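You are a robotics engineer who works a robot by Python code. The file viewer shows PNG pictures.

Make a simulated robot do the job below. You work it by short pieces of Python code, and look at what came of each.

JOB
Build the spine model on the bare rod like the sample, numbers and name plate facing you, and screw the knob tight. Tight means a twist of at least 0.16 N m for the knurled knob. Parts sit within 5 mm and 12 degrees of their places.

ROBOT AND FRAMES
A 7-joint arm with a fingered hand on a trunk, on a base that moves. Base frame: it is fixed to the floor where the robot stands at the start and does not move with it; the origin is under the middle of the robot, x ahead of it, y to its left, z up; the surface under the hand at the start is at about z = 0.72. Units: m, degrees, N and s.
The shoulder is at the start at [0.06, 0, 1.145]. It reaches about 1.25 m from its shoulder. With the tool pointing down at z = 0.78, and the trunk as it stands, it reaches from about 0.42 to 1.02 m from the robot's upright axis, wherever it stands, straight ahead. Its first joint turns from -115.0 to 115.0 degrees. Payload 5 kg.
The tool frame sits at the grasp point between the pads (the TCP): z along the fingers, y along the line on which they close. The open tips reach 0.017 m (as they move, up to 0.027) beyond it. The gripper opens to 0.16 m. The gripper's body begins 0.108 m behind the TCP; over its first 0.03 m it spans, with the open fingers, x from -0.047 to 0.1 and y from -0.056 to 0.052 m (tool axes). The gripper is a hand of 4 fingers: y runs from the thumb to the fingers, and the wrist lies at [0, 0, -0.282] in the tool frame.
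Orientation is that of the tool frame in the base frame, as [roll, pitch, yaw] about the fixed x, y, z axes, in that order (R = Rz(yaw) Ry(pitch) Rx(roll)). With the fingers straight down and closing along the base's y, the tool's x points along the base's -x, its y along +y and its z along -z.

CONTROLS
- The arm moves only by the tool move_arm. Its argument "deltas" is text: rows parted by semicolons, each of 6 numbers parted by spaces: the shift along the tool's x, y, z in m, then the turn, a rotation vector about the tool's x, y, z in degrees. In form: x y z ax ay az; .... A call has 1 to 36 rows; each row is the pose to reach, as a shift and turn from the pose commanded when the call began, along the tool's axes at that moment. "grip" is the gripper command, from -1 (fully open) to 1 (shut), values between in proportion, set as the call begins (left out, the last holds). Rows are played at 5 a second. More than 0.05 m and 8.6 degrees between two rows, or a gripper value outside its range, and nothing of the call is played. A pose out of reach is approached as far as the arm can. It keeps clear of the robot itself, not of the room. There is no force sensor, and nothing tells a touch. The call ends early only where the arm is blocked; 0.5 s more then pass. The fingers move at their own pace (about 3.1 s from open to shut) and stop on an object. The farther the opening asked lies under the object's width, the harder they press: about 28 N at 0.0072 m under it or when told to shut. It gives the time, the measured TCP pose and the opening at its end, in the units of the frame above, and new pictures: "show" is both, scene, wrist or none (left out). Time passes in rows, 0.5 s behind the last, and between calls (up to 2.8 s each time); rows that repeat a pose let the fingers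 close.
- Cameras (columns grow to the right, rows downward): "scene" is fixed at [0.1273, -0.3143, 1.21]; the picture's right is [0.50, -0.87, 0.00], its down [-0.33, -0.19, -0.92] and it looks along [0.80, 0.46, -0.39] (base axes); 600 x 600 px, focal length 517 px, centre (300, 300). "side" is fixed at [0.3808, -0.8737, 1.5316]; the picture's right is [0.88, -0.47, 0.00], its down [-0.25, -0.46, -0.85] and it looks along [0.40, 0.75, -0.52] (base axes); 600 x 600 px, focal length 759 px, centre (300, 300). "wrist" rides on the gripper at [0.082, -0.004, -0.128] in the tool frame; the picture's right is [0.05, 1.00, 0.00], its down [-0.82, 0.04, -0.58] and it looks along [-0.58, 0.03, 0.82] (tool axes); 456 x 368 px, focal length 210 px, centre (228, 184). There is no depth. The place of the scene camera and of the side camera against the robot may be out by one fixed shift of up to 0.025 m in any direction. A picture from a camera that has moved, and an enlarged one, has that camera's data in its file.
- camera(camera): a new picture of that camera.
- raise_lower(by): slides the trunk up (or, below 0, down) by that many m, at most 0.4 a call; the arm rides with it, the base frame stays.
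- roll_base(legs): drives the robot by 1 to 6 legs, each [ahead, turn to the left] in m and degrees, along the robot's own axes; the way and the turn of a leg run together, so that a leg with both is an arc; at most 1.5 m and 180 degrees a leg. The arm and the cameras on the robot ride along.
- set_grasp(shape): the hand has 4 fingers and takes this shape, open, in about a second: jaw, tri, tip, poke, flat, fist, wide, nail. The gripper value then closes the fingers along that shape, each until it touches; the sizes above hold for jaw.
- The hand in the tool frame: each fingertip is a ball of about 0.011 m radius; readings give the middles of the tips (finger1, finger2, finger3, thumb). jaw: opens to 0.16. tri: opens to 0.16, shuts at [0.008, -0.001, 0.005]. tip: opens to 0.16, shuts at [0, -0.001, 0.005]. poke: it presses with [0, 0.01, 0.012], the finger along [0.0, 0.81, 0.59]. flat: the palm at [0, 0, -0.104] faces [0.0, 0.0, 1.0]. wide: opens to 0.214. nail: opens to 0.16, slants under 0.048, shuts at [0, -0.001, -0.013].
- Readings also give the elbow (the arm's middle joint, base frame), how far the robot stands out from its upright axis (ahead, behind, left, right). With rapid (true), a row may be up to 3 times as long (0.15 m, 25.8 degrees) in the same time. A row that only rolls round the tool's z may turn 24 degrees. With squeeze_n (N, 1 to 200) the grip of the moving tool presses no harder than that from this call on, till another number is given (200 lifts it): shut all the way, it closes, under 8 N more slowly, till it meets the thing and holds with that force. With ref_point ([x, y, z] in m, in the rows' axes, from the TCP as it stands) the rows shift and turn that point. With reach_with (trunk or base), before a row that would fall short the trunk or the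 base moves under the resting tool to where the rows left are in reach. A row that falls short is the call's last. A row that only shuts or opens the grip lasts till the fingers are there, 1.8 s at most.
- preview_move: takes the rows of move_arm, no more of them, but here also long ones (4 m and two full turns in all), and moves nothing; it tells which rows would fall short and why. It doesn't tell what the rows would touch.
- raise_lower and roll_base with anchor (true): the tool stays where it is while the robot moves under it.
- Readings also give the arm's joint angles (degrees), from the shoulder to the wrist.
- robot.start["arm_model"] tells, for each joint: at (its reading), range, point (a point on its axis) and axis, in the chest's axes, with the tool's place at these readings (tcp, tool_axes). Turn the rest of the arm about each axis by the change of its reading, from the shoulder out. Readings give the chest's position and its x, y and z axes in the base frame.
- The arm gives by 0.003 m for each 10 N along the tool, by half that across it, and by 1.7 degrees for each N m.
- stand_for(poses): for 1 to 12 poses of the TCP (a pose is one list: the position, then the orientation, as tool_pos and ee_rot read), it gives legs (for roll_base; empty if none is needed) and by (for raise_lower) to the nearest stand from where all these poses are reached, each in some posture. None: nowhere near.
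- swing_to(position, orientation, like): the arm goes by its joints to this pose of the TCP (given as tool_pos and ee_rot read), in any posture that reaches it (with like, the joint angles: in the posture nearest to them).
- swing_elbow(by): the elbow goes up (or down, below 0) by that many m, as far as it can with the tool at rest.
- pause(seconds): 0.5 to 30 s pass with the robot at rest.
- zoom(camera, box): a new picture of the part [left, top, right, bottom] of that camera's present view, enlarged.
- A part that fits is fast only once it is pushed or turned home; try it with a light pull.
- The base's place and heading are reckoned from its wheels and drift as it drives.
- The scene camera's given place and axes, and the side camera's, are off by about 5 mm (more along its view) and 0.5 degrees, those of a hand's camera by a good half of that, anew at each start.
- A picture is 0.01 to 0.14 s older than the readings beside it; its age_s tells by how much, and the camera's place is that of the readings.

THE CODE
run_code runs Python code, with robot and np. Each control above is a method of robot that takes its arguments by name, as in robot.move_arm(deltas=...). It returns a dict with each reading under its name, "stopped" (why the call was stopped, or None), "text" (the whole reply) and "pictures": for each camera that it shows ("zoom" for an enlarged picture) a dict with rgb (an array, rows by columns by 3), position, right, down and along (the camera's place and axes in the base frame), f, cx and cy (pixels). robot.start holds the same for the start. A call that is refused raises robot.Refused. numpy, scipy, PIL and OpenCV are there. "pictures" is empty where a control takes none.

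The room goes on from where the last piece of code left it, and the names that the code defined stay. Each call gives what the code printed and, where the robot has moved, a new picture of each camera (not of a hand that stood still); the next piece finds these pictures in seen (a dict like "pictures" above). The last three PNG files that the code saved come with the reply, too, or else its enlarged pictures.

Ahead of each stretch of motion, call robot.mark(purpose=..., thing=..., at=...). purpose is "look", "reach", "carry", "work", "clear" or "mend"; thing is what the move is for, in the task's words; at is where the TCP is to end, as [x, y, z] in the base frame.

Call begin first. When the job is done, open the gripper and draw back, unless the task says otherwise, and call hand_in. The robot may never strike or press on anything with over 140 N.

Request:
begin()

```text
The code runs in /workdir/runs/start0.
time: 0.0
tool_pos: [0.6333, -0.0838, 0.9955]
ee_rot: [-180.0, 0.0, -180.0]
opening: 0.1599
shape: jaw
fingertips: [[0.0304, 0.0902, 0.0069], [0.0003, 0.0892, 0.0077], [-0.0295, 0.09, 0.0073], [0.0007, -0.0924, 0.004]]
joint angles: [28.9, 25.0, 25.1, 114.4, -15.0, 43.7, -85.0]
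elbow: [0.2851, -0.1024, 1.5823]
trunk travel left (down, up): [-0.5, 0.49]
robot x, y, heading: [-0.0004, -0.0001, -0.1]
stands out: [0.691, 0.31, 0.35, 0.35]
chest position: [0.0006, -0.0003, 1.1443]
chest axes: [[1.0, 0.0, -0.0001], [0.0, 1.0, 0.0], [0.0001, 0.0, 1.0]]
at 0 s; pictures: scene, wrist, side
```

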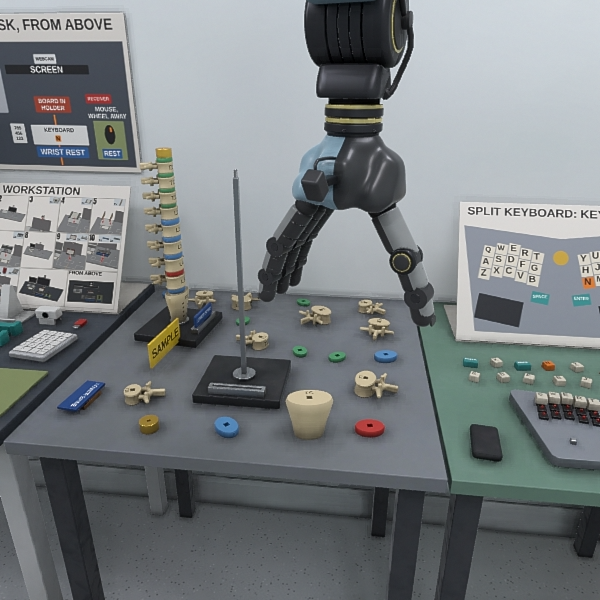

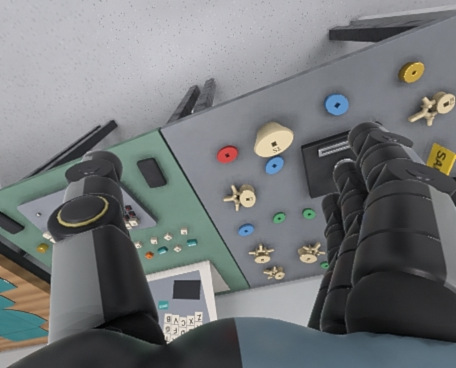

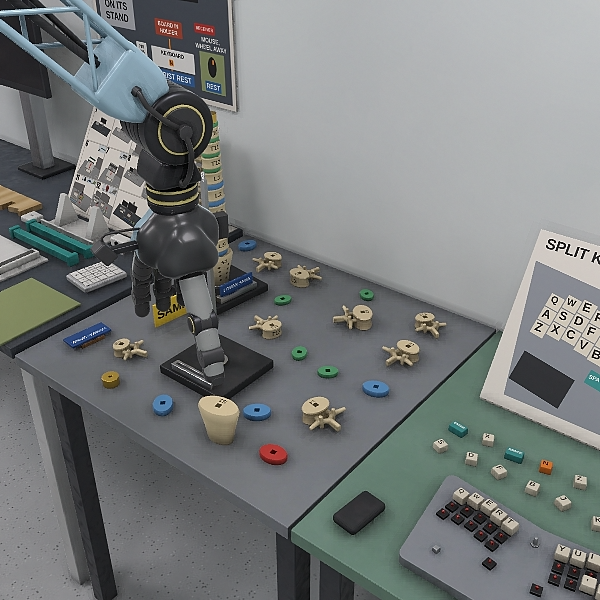

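```python
import json
from PIL import Image
print({k:v for k,v in robot.start.items() if k not in ('pictures','text')})
for c,p in robot.start['pictures'].items():
    print(c,{k:v for k,v in p.items() if k!='rgb'})
def zm(cam,box,name):
    r=robot.zoom(camera=cam,box=box)
    p=r['pictures']['zoom']
    Image.fromarray(p['rgb']).save(name+'.png')
    return p
z1=zm('scene',[110,135,230,255],'z1')
z2=zm('scene',[110,240,240,370],'z2')
z3=zm('side',[160,100,280,220],'z3')
print({k:v for k,v in z1.items() if k!='rgb'}, z1['rgb'].shape)
```

```text
{'stopped': None, 'time': 0.0, 'tool_pos': [0.6333, -0.0838, 0.9955], 'ee_rot': [-180.0, 0.0, -180.0], 'opening': 0.1599, 'shape': 'jaw', 'fingertips': [[0.0304, 0.0902, 0.0069], [0.0003, 0.0892, 0.0077], [-0.0295, 0.09, 0.0073], [0.0007, -0.0924, 0.004]], 'joint angles': [28.9, 25.0, 25.1, 114.4, -15.0, 43.7, -85.0], 'elbow': [0.2851, -0.1024, 1.5823], 'trunk travel left (down, up)': [-0.5, 0.49], 'robot x, y, heading': [-0.0004, -0.0001, -0.1], 'stands out': [0.691, 0.31, 0.35, 0.35], 'chest position': [0.0006, -0.0003, 1.1443], 'chest axes': [[1.0, 0.0, -0.0001], [0.0, 1.0, 0.0], [0.0001, 0.0, 1.0]], 'arm_model': {'at': [28.95, 24.97, 25.14, 114.38, -14.96, 43.75, -84.99], 'range': [[-112.0, 112.0], [-18.0, 155.0], [-147.0, 147.0], [2.0, 147.0], [-164.0, 164.0], [-115.0, 115.0], [-172.0, 172.0]], 'point': [[0.0599, 0.0, -0.0999], [0.0599, 0.0, 0.0001], [0.1152, -0.0306, 0.1358], [0.2842, -0.1031, 0.4361], [0.4168, -0.1026, 0.3585], [0.6327, -0.0834, 0.1322], [0.6327, -0.0834, 0.0622]], 'axis': [[0.0001, 0.0, -1.0], [0.484, 0.8751, 0.0], [0.3694, -0.2043, 0.9065], [0.1012, 0.9786, 0.1794], [0.6889, 0.0612, -0.7223], [-0.0876, 0.9962, 0.0009], [0.0001, 0.0009, -1.0]], 'slides': [False, False, False, False, False, False, False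], 'tcp': [0.6327, -0.0832, -0.1496], 'tool_axes': [[-1.0, -0.0002, -0.0001], [-0.0002, 1.0, 0.0009], [0.0001, 0.0009, -1.0]]}}
scene {'position': array([ 0.1273, -0.3143,  1.21  ]), 'right': array([ 0.4991, -0.8666,  0.    ]), 'down': array([-0.3345, -0.1927, -0.9225]), 'along': array([ 0.7994,  0.4604, -0.386 ]), 'f': 516.6, 'cx': 300.0, 'cy': 300.0, 'age_s': 0.11}
wrist {'position': array([ 0.5517, -0.0877,  1.1227]), 'right': array([-0.0508,  0.9988,  0.0019]), 'down': array([0.8157, 0.0403, 0.5771]), 'along': array([ 0.5762,  0.0309, -0.8167]), 'f': 210.0, 'cx': 228.0, 'cy': 184.0, 'age_s': 0.105}
side {'position': array([ 0.3808, -0.8737,  1.5316]), 'right': array([ 0.8803, -0.4744,  0.    ]), 'down': array([-0.2479, -0.46  , -0.8526]), 'along': array([ 0.4045,  0.7505, -0.5226]), 'f': 759.3, 'cx': 300.0, 'cy': 300.0, 'age_s': 0.129}
{'position': array([ 0.1273, -0.3143,  1.21  ]), 'right': array([ 0.4991, -0.8666,  0.    ]), 'down': array([-0.3345, -0.1927, -0.9225]), 'along': array([ 0.7994,  0.4604, -0.386 ]), 'f': 2582.8, 'cx': 950.0, 'cy': 825.0, 'age_s': 0.11} (600, 600, 3)
at 0 s; pictures: z1.png, z2.png, z3.png
```

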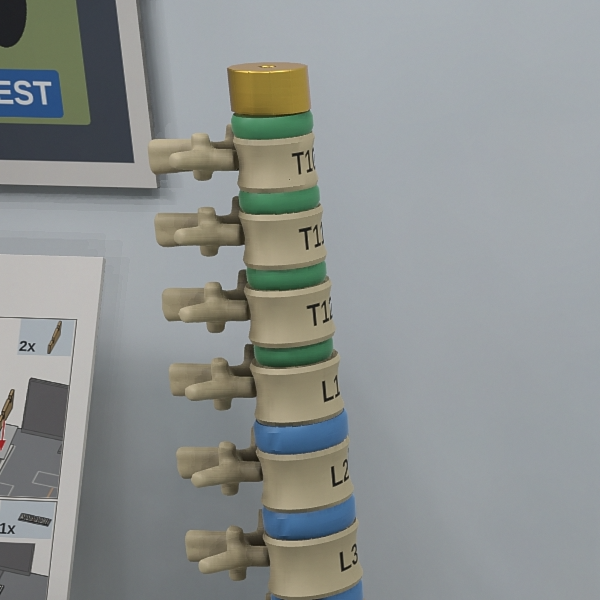

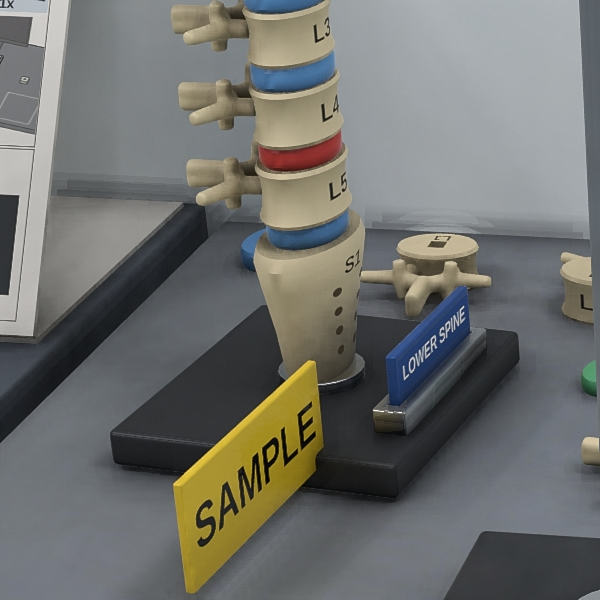

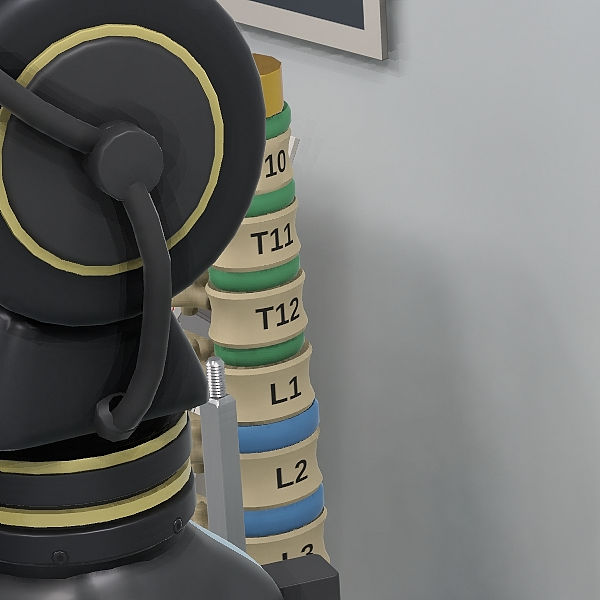

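```python
z1=zm('side',[50,300,200,450],'z1')
z2=zm('side',[150,330,300,480],'z2')
z3=zm('side',[280,310,430,460],'z3')
```

```text
at 0 s; pictures: z1.png, z2.png, z3.png
```

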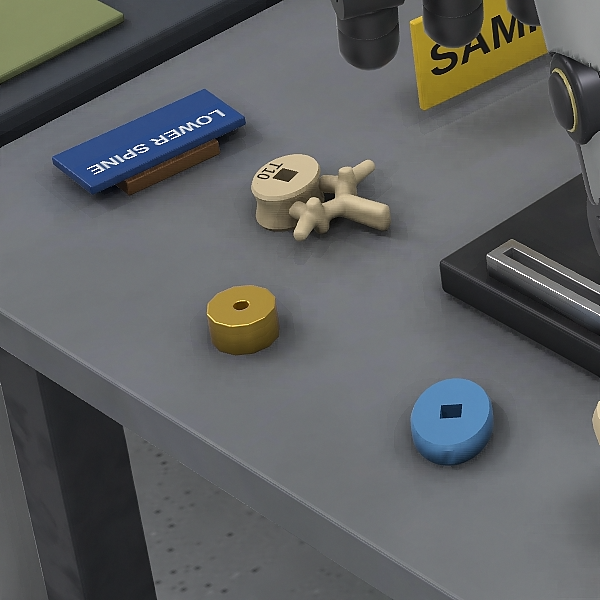

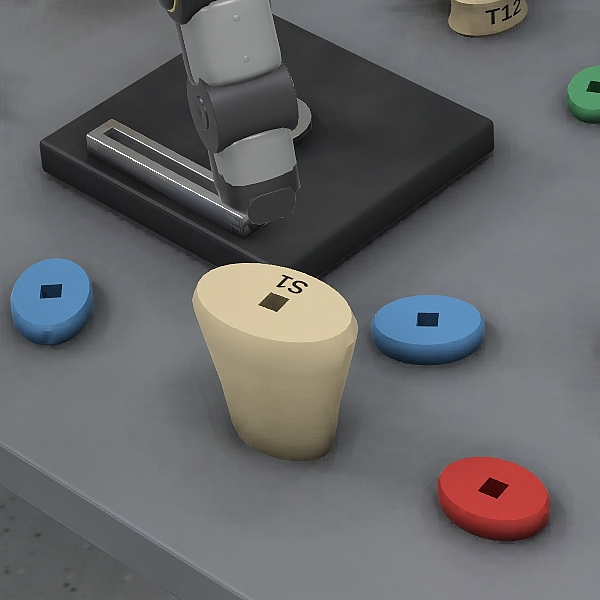

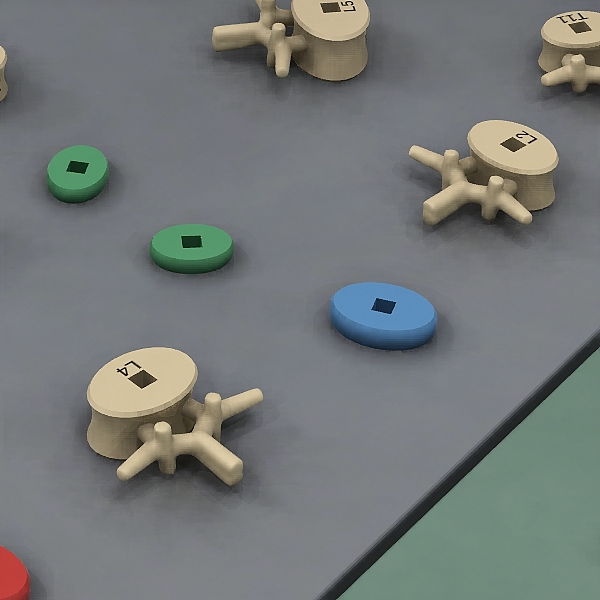

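```python
z1=zm('side',[225,225,335,335],'z1')
z2=zm('side',[325,270,455,400],'z2')
z3=zm('side',[240,295,340,395],'z3')
```

```text
at 0 s; pictures: z1.png, z2.png, z3.png
```

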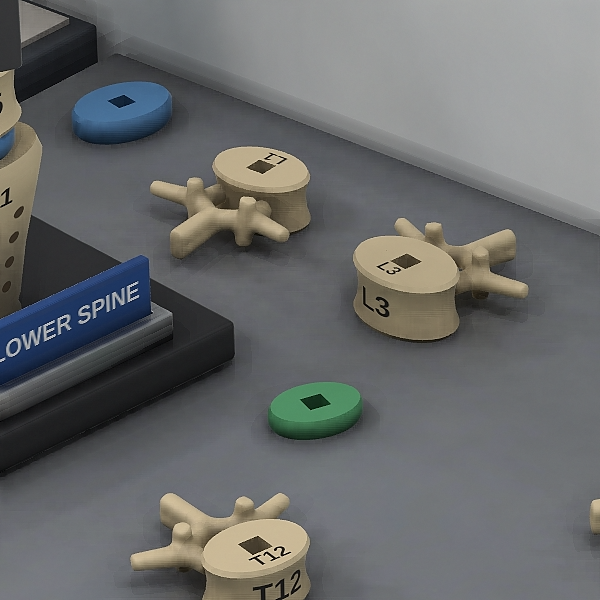

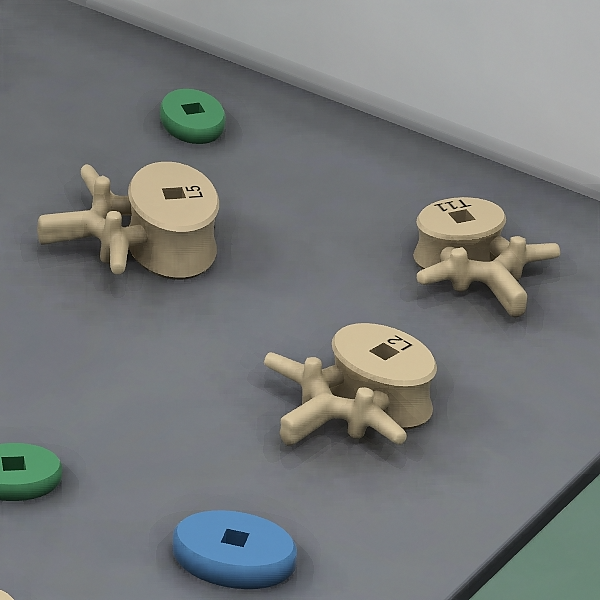

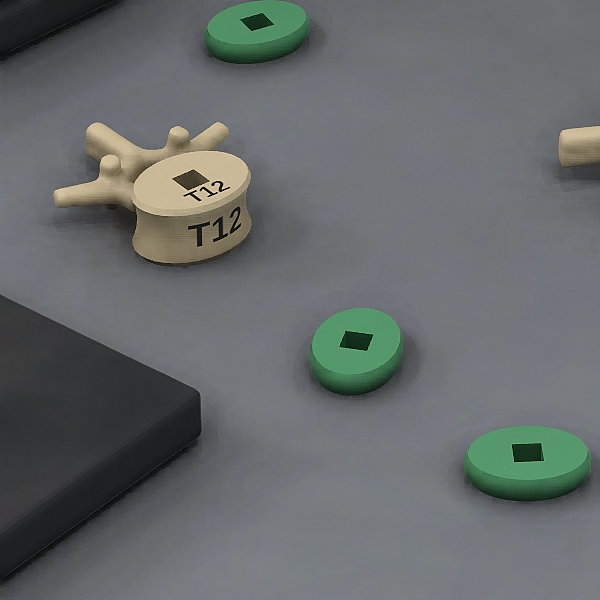

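```python
z1=zm('scene',[50,340,170,460],'z1')
z2=zm('scene',[185,330,305,450],'z2')
z3=zm('scene',[280,335,400,455],'z3')
```

```text
at 0 s; pictures: z1.png, z2.png, z3.png
```

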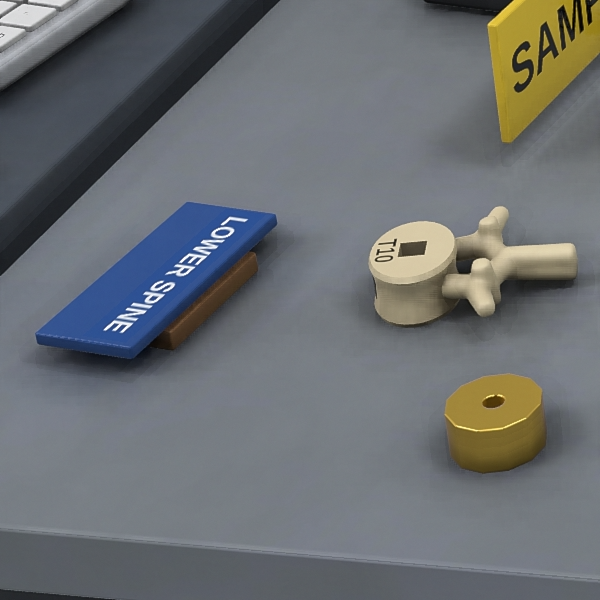

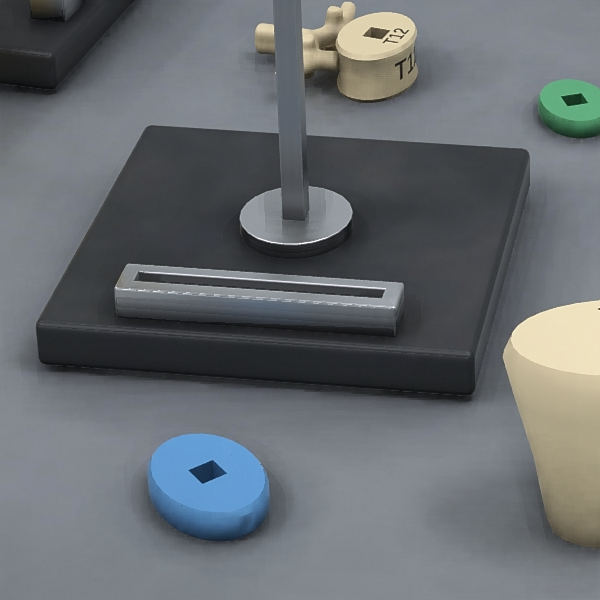

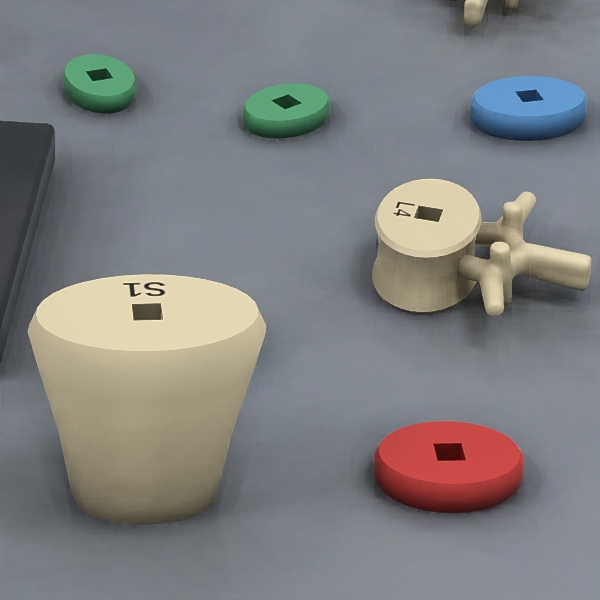

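```python
import cv2, pickle, time
from scipy.spatial.transform import Rotation as Rot
from scipy.optimize import least_squares
np.set_printoptions(precision=4,suppress=True,linewidth=160)
def Z(cam,box):
    return robot.zoom(camera=cam,box=[int(b) for b in box])['pictures']['zoom']
t=time.time()
for cam,box in [('scene',[200,300,300,400]),('side',[200,300,300,400]),('wrist',[200,100,276,176]),('wrist',[200,100,300,200]),('wrist',[200,100,276,161])]:
    p=Z(cam,box); print(cam,box,p['rgb'].shape,p['f'],p['cx'],p['cy'],time.time()-t)
a=Z('scene',[250,230,330,310]); b=Z('scene',[375,240,465,330]); c=Z('scene',[215,160,255,200])
Image.fromarray(a['rgb']).save('z1.png');Image.fromarray(b['rgb']).save('z2.png');Image.fromarray(c['rgb']).save('z3.png')
```

```text
scene [200, 300, 300, 400] (600, 600, 3) 3099.3 600.0 0.0 1.5250139236450195
side [200, 300, 300, 400] (600, 600, 3) 4555.8 600.0 0.0 3.0976364612579346
wrist [200, 100, 276, 176] (368, 456, 3) 1016.8 179.6 406.7 4.060389280319214
wrist [200, 100, 300, 200] (368, 456, 3) 772.8 147.0 309.1 4.905967473983765
wrist [200, 100, 276, 161] (368, 456, 3) 1260.0 168.0 505.0 5.590949296951294
at 0 s; pictures: z1.png, z2.png, z3.png
```

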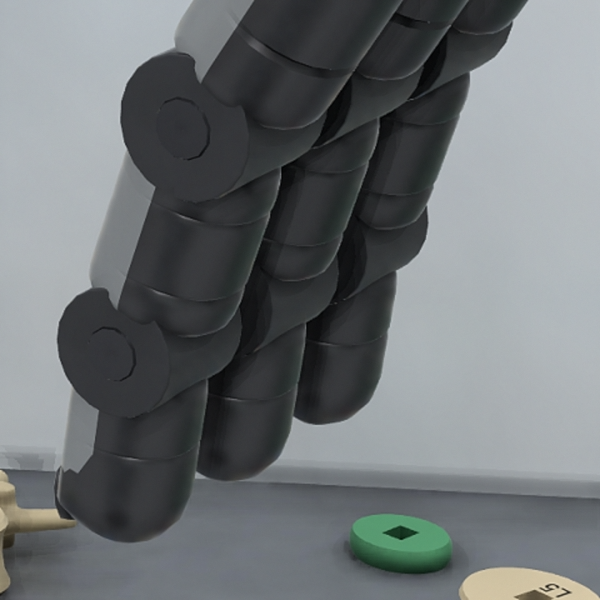

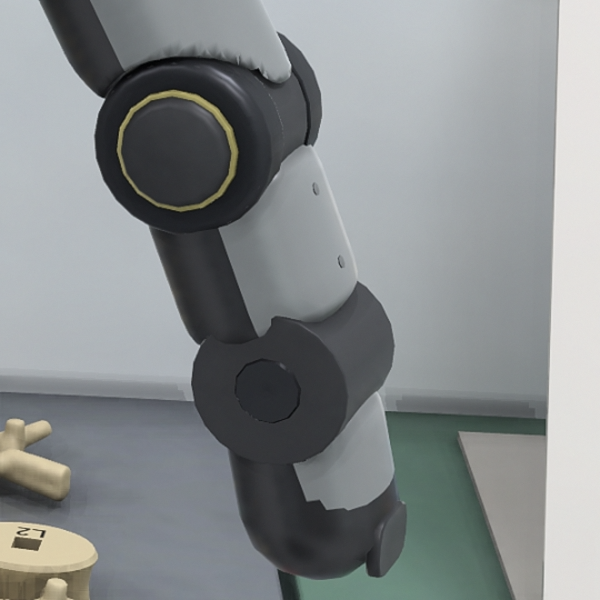

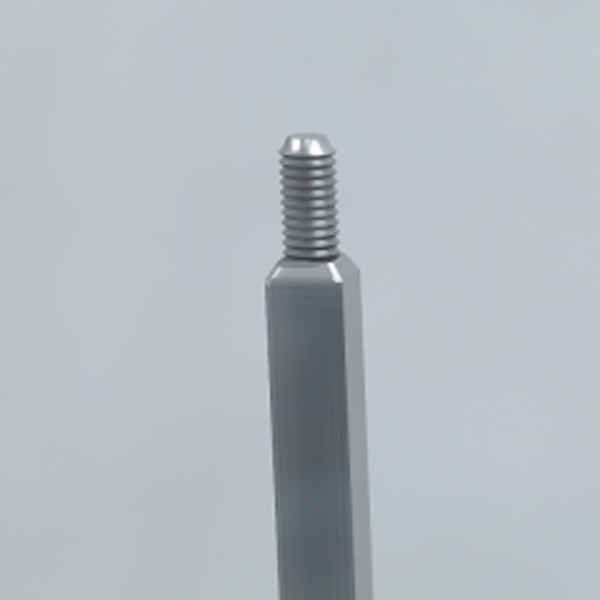

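```python
def mosaic(cam,box,s=6):
    # returns picture dict with own intrinsics
    W,H=(456,368) if cam=='wrist' else (600,600)
    tw,th=W//s,H//s
    l,t,r,b=box
    out=np.zeros(((b-t)*s,(r-l)*s,3),np.uint8)
    xs=list(range(l,r,tw)); ys=list(range(t,b,th))
    for y in ys:
        for x in xs:
            x0=min(x,W-tw); y0=min(y,H-th)
            p=Z(cam,[x0,y0,x0+tw,y0+th])
            c0x,c0y=(228,184) if cam=='wrist' else (300,300)
            CX=(c0x-l)*s; CY=(c0y-t)*s
            ox=int(round(CX-p['cx'])); oy=int(round(CY-p['cy']))
            im=p['rgb']; h,w=im.shape[:2]
            X0=max(ox,0);Y0=max(oy,0);X1=min(ox+w,out.shape[1]);Y1=min(oy+h,out.shape[0])
            out[Y0:Y1,X0:X1]=im[Y0-oy:Y1-oy,X0-ox:X1-ox]
    q=dict(p); q['rgb']=out; q['cx']=CX; q['cy']=CY
    return q
t=time.time()
M0={}
M0['scene']=mosaic('scene',[0,130,500,530])
M0['side']=mosaic('side',[0,160,500,560])
M0['wrist']=mosaic('wrist',[152,40,456,284])
print(time.time()-t)
pickle.dump(M0,open('M0.pkl','wb'))
for k in M0: print(k,M0[k]['rgb'].shape,M0[k]['f'],M0[k]['cx'],M0[k]['cy'])
Image.fromarray(M0['wrist']['rgb']).save('z1.png')
```

```text
56.75747108459473
scene (2400, 3000, 3) 3099.3 1800 1020
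side (2400, 3000, 3) 4555.8 1800 840
wrist (1464, 1824, 3) 1260.0 456 864
at 0 s; pictures: z1.png
```

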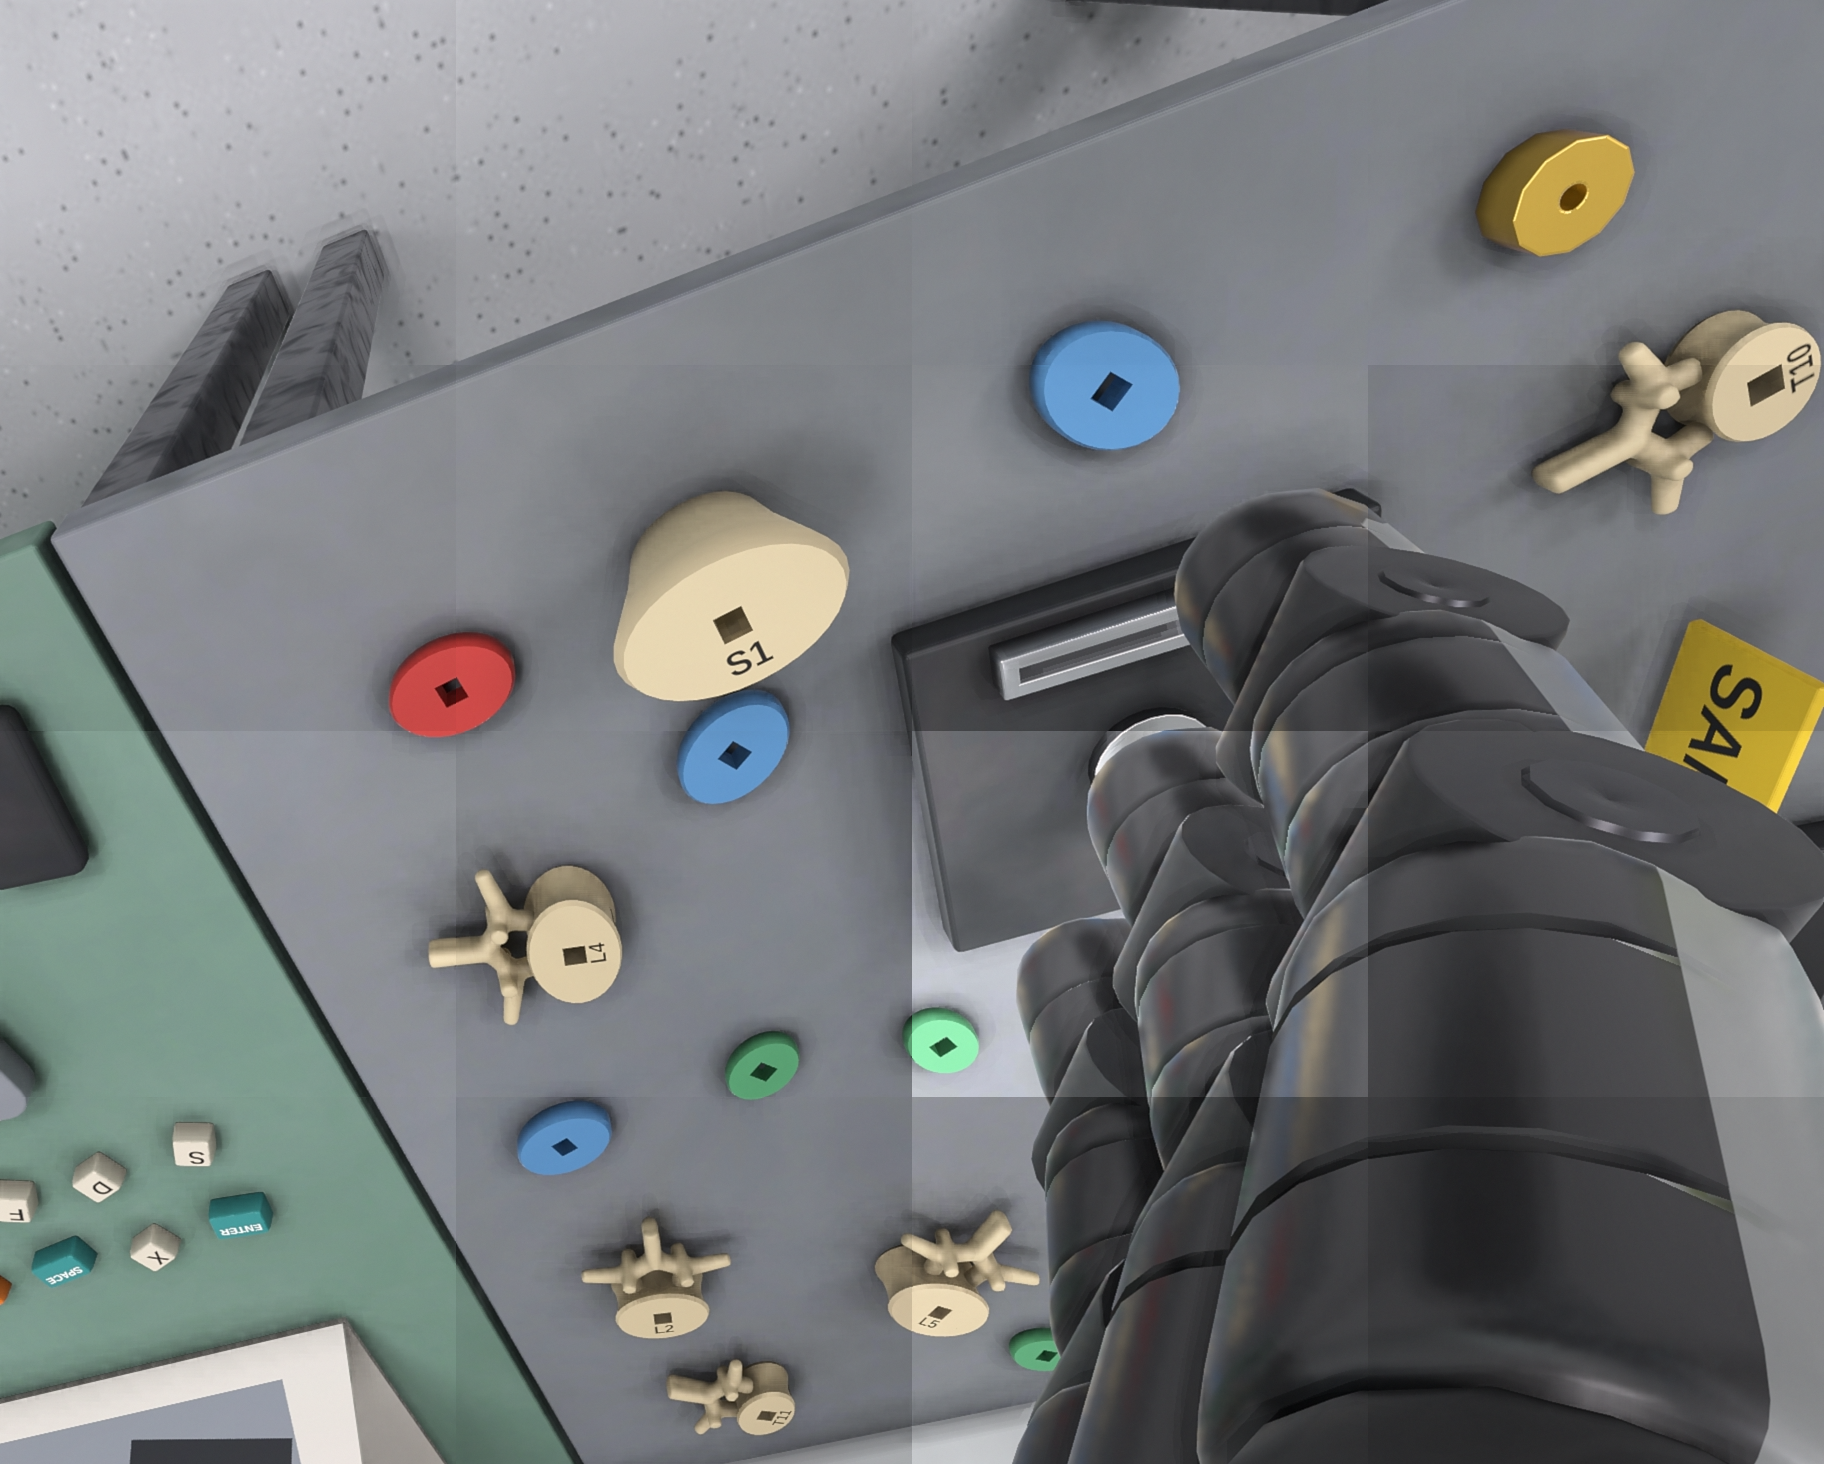

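```python
Image.fromarray(M0['scene']['rgb'][900:1950,300:2500]).save('z1.png')
Image.fromarray(M0['side']['rgb'][400:1900,300:2750]).save('z2.png')
```

```text
at 0 s; pictures: none, as the robot has not moved
```

View /workdir/runs/start0/z1.png

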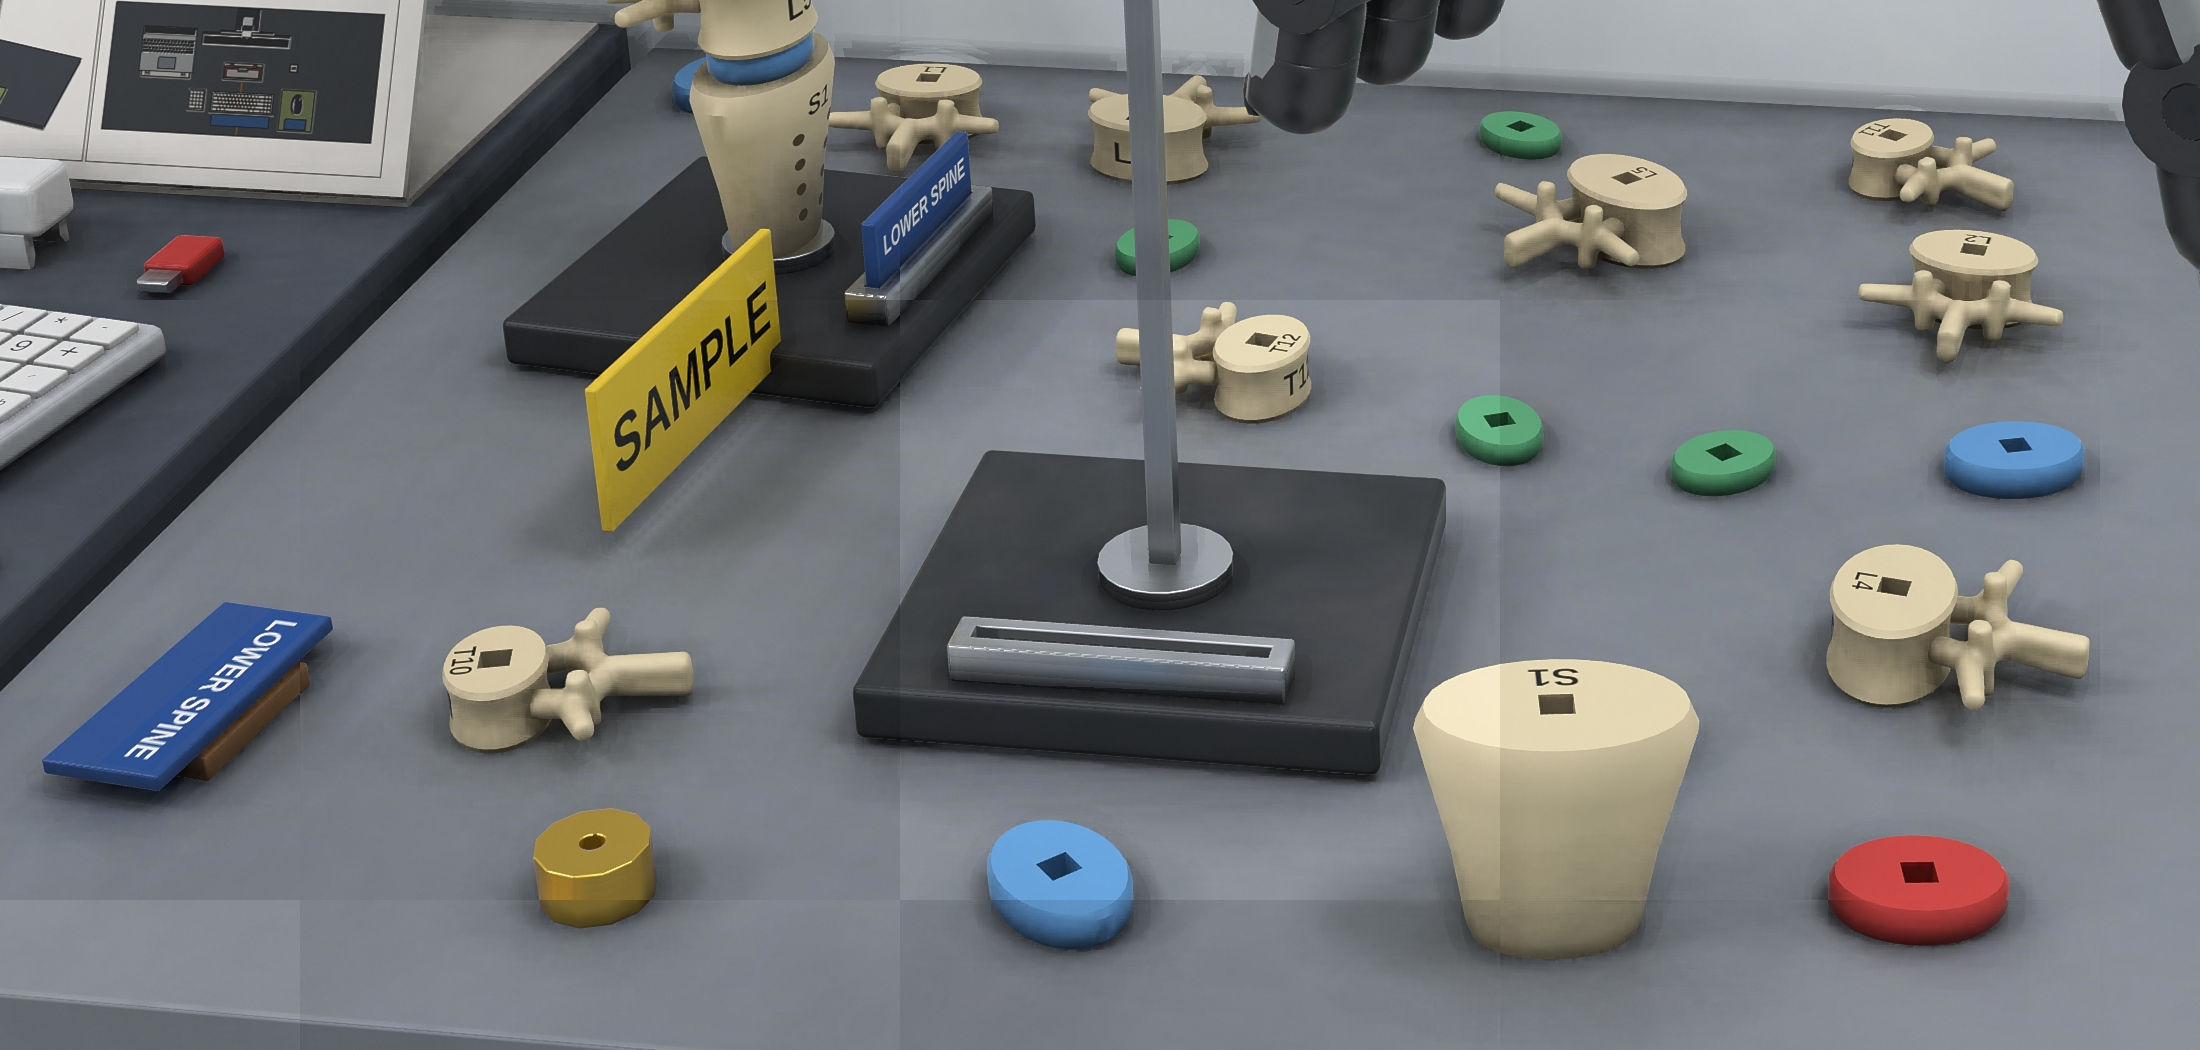

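View /workdir/runs/start0/z2.png

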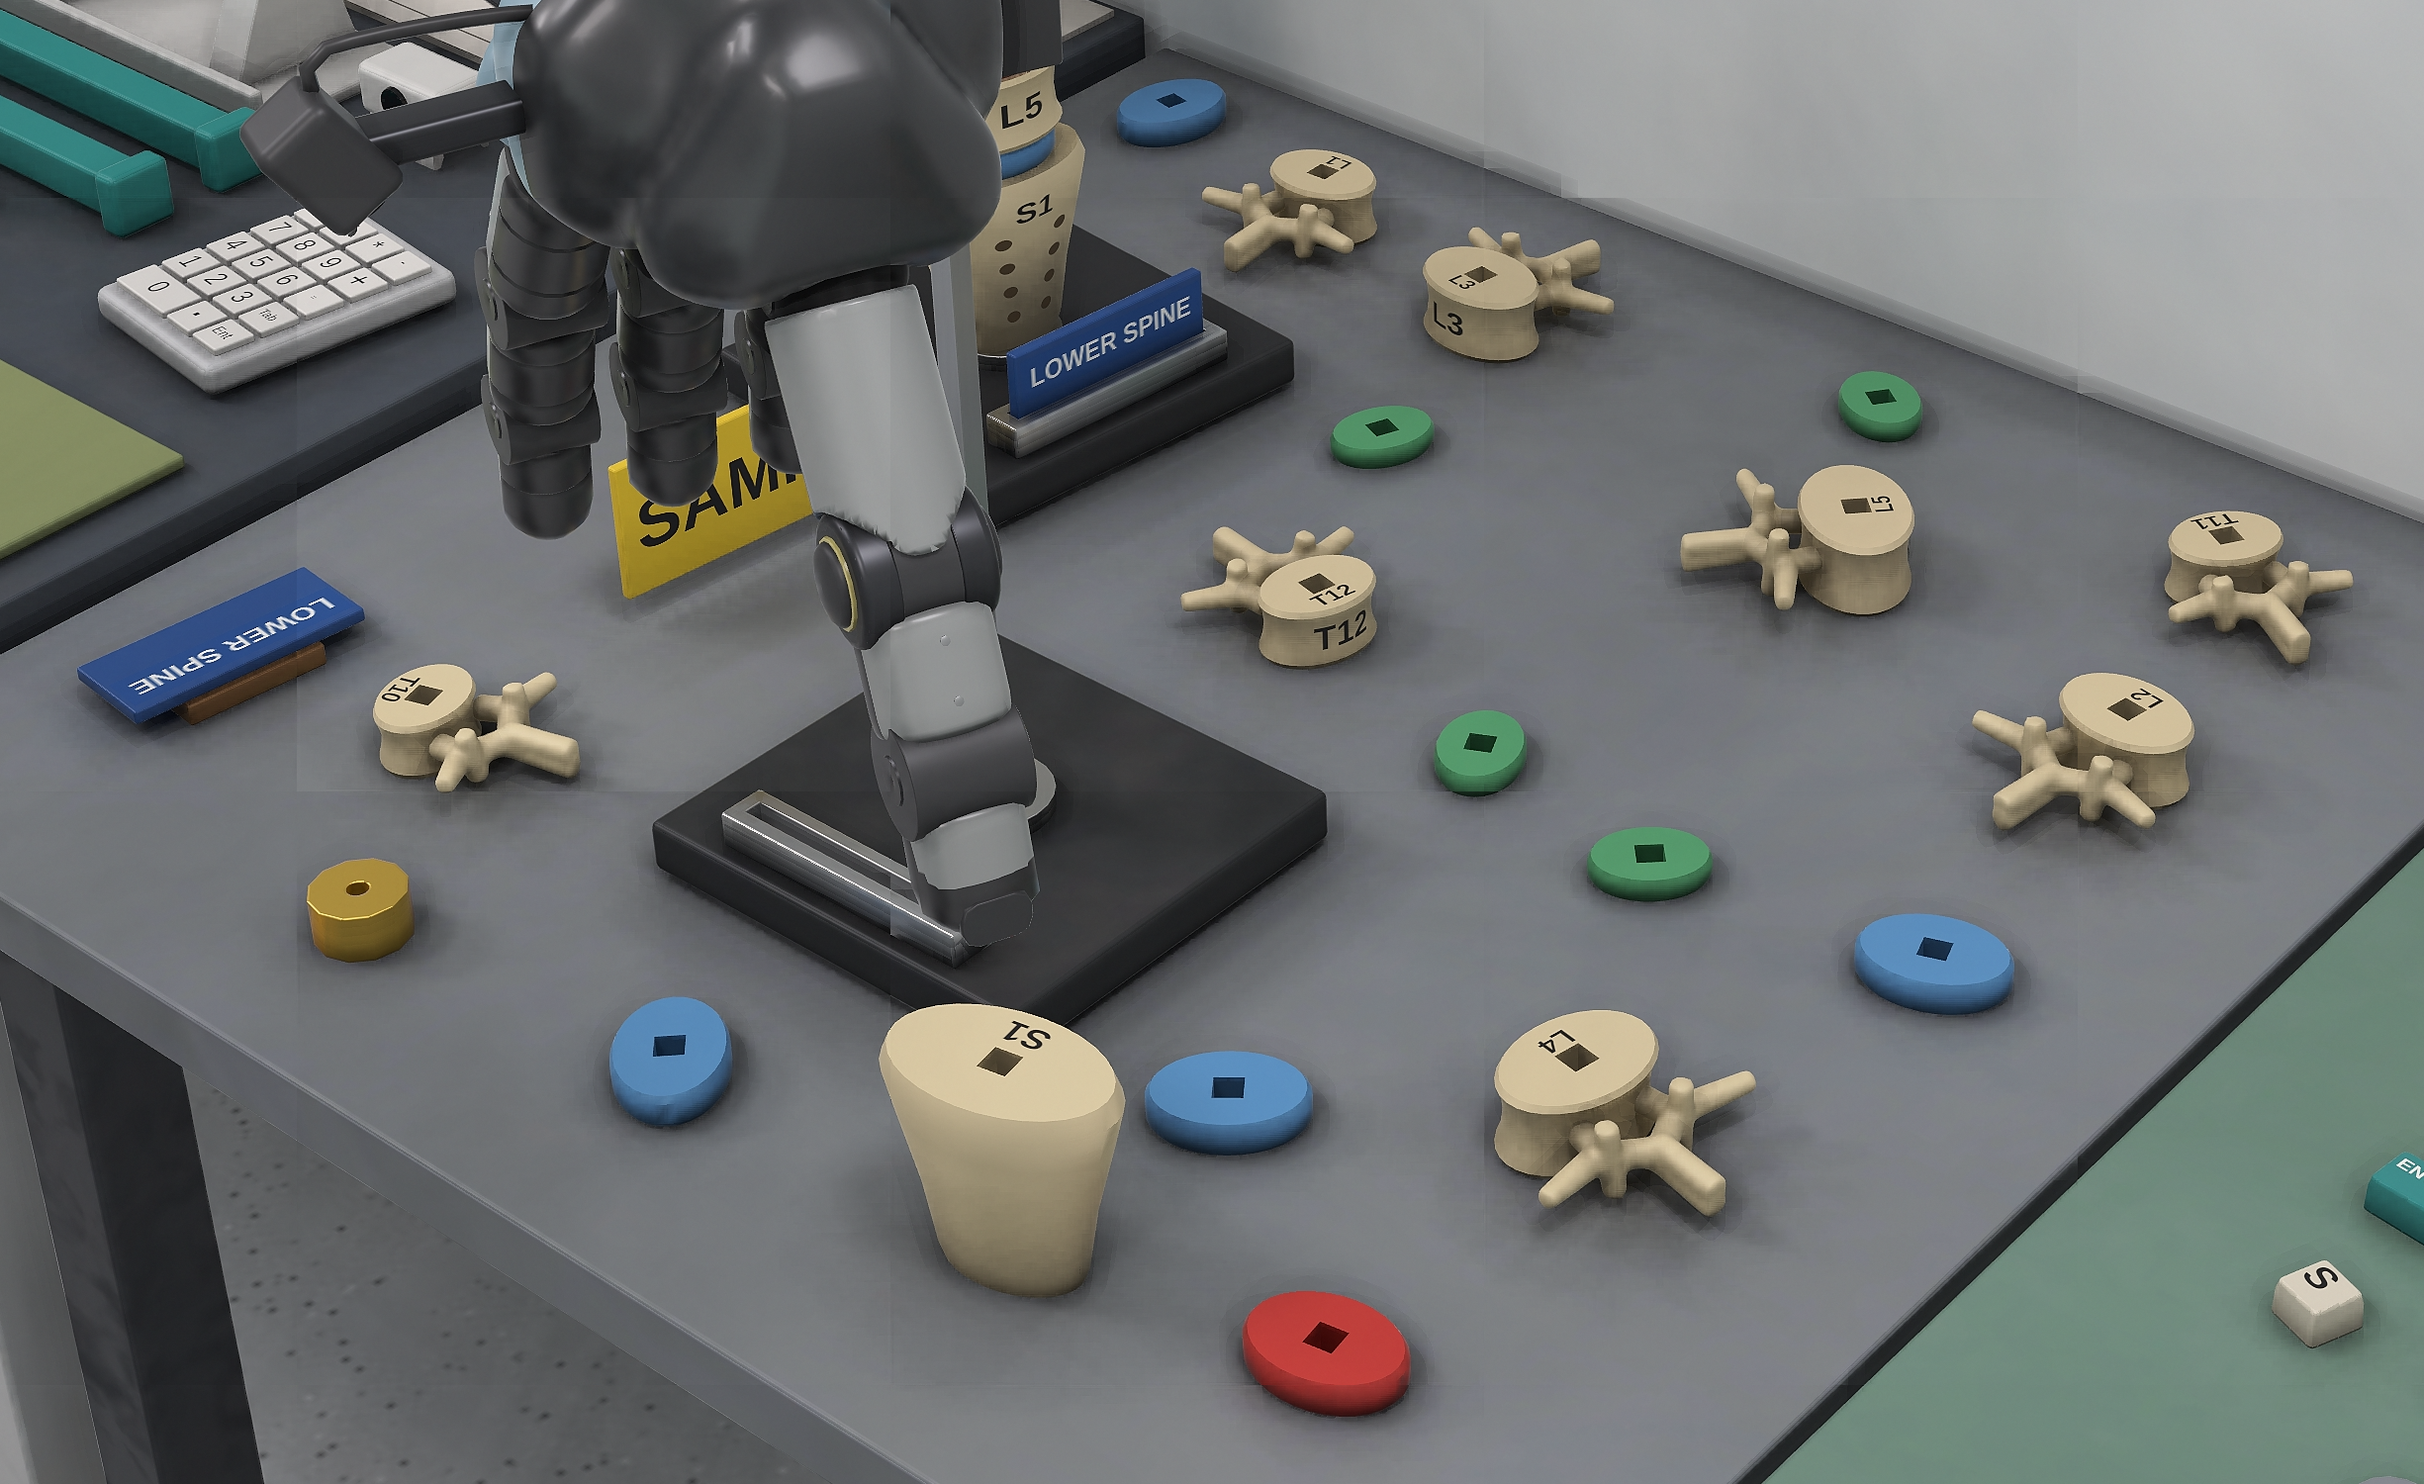

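```python
from scipy.ndimage import map_coordinates, gaussian_filter
seeds={'scene':dict(T10=(495,658),B1=(1059,866),S1=(1556,704),R=(1919,872),L4=(1895,587),B3=(2015,445),G2=(1724,452),G1=(1499,419),T12=(1261,340),L2=(1973,249),L5=(1627,178),T11=(1892,135),G4=(1520,126),L1=(928,77)),
'side':dict(T10=(428,702),B1=(676,1056),S1=(1010,1073),B2=(1241,1099),R=(1340,1352),L4=(1593,1069),B3=(1955,959),G2=(1667,862),G1=(1496,750),T12=(1331,589),L2=(2149,716),L5=(1876,511),T11=(2250,541),G4=(1900,401),G3=(1397,431),L3=(1497,277),L1=(1336,173),B4=(1183,101)),
'wrist':dict(T10=(1765,385),B1=(1111,391),S1=(732,625),B2=(734,755),R=(451,692),L4=(574,955),B3=(564,1147),G2=(763,1072),G1=(943,1047),L2=(662,1318),L5=(939,1313),T11=(766,1416),G4=(1046,1356))}
off={'scene':(300,900),'side':(300,400),'wrist':(0,0)}
def quad(rgb,c,R=30,frac=0.72):
    x,y=int(c[0]),int(c[1])
    g=rgb.max(2).astype(float) if rgb.shape[0]<10 else None
    x0,y0=max(x-R,0),max(y-R,0)
    w=rgb[y0:y+R+1,x0:x+R+1].max(2).astype(float)
    w=gaussian_filter(w,0.6)
    top=np.percentile(w,75)
    m=(w<top*frac).astype(np.uint8)
    m=cv2.morphologyEx(m,cv2.MORPH_OPEN,np.ones((3,3),np.uint8))
    n,lab=cv2.connectedComponents(m,connectivity=4)
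    ys,xs=np.nonzero(lab); k=np.argmin((xs-(x-x0))**2+(ys-(y-y0))**2); L=lab[ys[k],xs[k]]
    cs,_=cv2.findContours((lab==L).astype(np.uint8),cv2.RETR_EXTERNAL,cv2.CHAIN_APPROX_NONE)
    h=cv2.convexHull(max(cs,key=len))[:,0,:].astype(float)
    import itertools
    best=None
    if len(h)>22: h=cv2.approxPolyDP(h.astype(np.float32),0.8,True)[:,0,:].astype(float)
    for cmb in itertools.combinations(range(len(h)),4):
        a=cv2.contourArea(h[list(cmb)].astype(np.float32))
        if best is None or a>best[0]: best=(a,h[list(cmb)])
    q=best[1]
    for it in range(3):
        lines=[]; cen=q.mean(0)
        for i in range(4):
            a,b=q[i],q[(i+1)%4]; d=(b-a)/np.linalg.norm(b-a); nn=np.array([d[1],-d[0]])
            if nn@(a-cen)<0: nn=-nn
            pts=[]
            for s in np.linspace(0.2,0.8,15):
                p=a+(b-a)*s; ts=np.arange(-3,3.01,0.1)
                v=map_coordinates(w,[p[1]+nn[1]*ts,p[0]+nn[0]*ts],order=3,mode='nearest')
                gr=np.gradient(v); j=np.argmax(gr); lo,hi=max(j-8,0),min(j+9,len(ts)); ww=np.clip(gr[lo:hi]-gr[j]*0.5,0,None)
                pts.append(p+nn*(ts[lo:hi]@ww/(ww.sum()+1e-9)))
            vx,vy,px,py=cv2.fitLine(np.array(pts,np.float32),cv2.DIST_HUBER,0,0.01,0.01).ravel()
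            lines.append(np.cross([px,py,1],[px+vx,py+vy,1]))
        q=np.array([(lambda v:v[:2]/v[2])(np.cross(lines[i-1],lines[i])) for i in range(4)])
    return q+[x0+0.5,y0+0.5]
Q={}
tiles=[]
for cam in seeds:
    for n,s in seeds[cam].items():
        c=(s[0]+off[cam][0],s[1]+off[cam][1])
        q=quad(M0[cam]['rgb'],c); Q[cam,n]=q
        im=cv2.resize(M0[cam]['rgb'][c[1]-30:c[1]+30,c[0]-30:c[0]+30],None,fx=3,fy=3,interpolation=cv2.INTER_CUBIC)
        cv2.polylines(im,[np.round((q-[c[0]-30,c[1]-30])*3-0.5).astype(np.int32)],True,(255,0,255),1)
        cv2.putText(im,cam[:2]+n,(2,14),0,0.5,(255,255,255),1)
        tiles.append(im)
while len(tiles)%9: tiles.append(tiles[0]*0)
Image.fromarray(np.vstack([np.hstack(tiles[i:i+9]) for i in range(0,len(tiles),9)])).save('quads.png')
```

```text
at 0 s; pictures: quads.png
```

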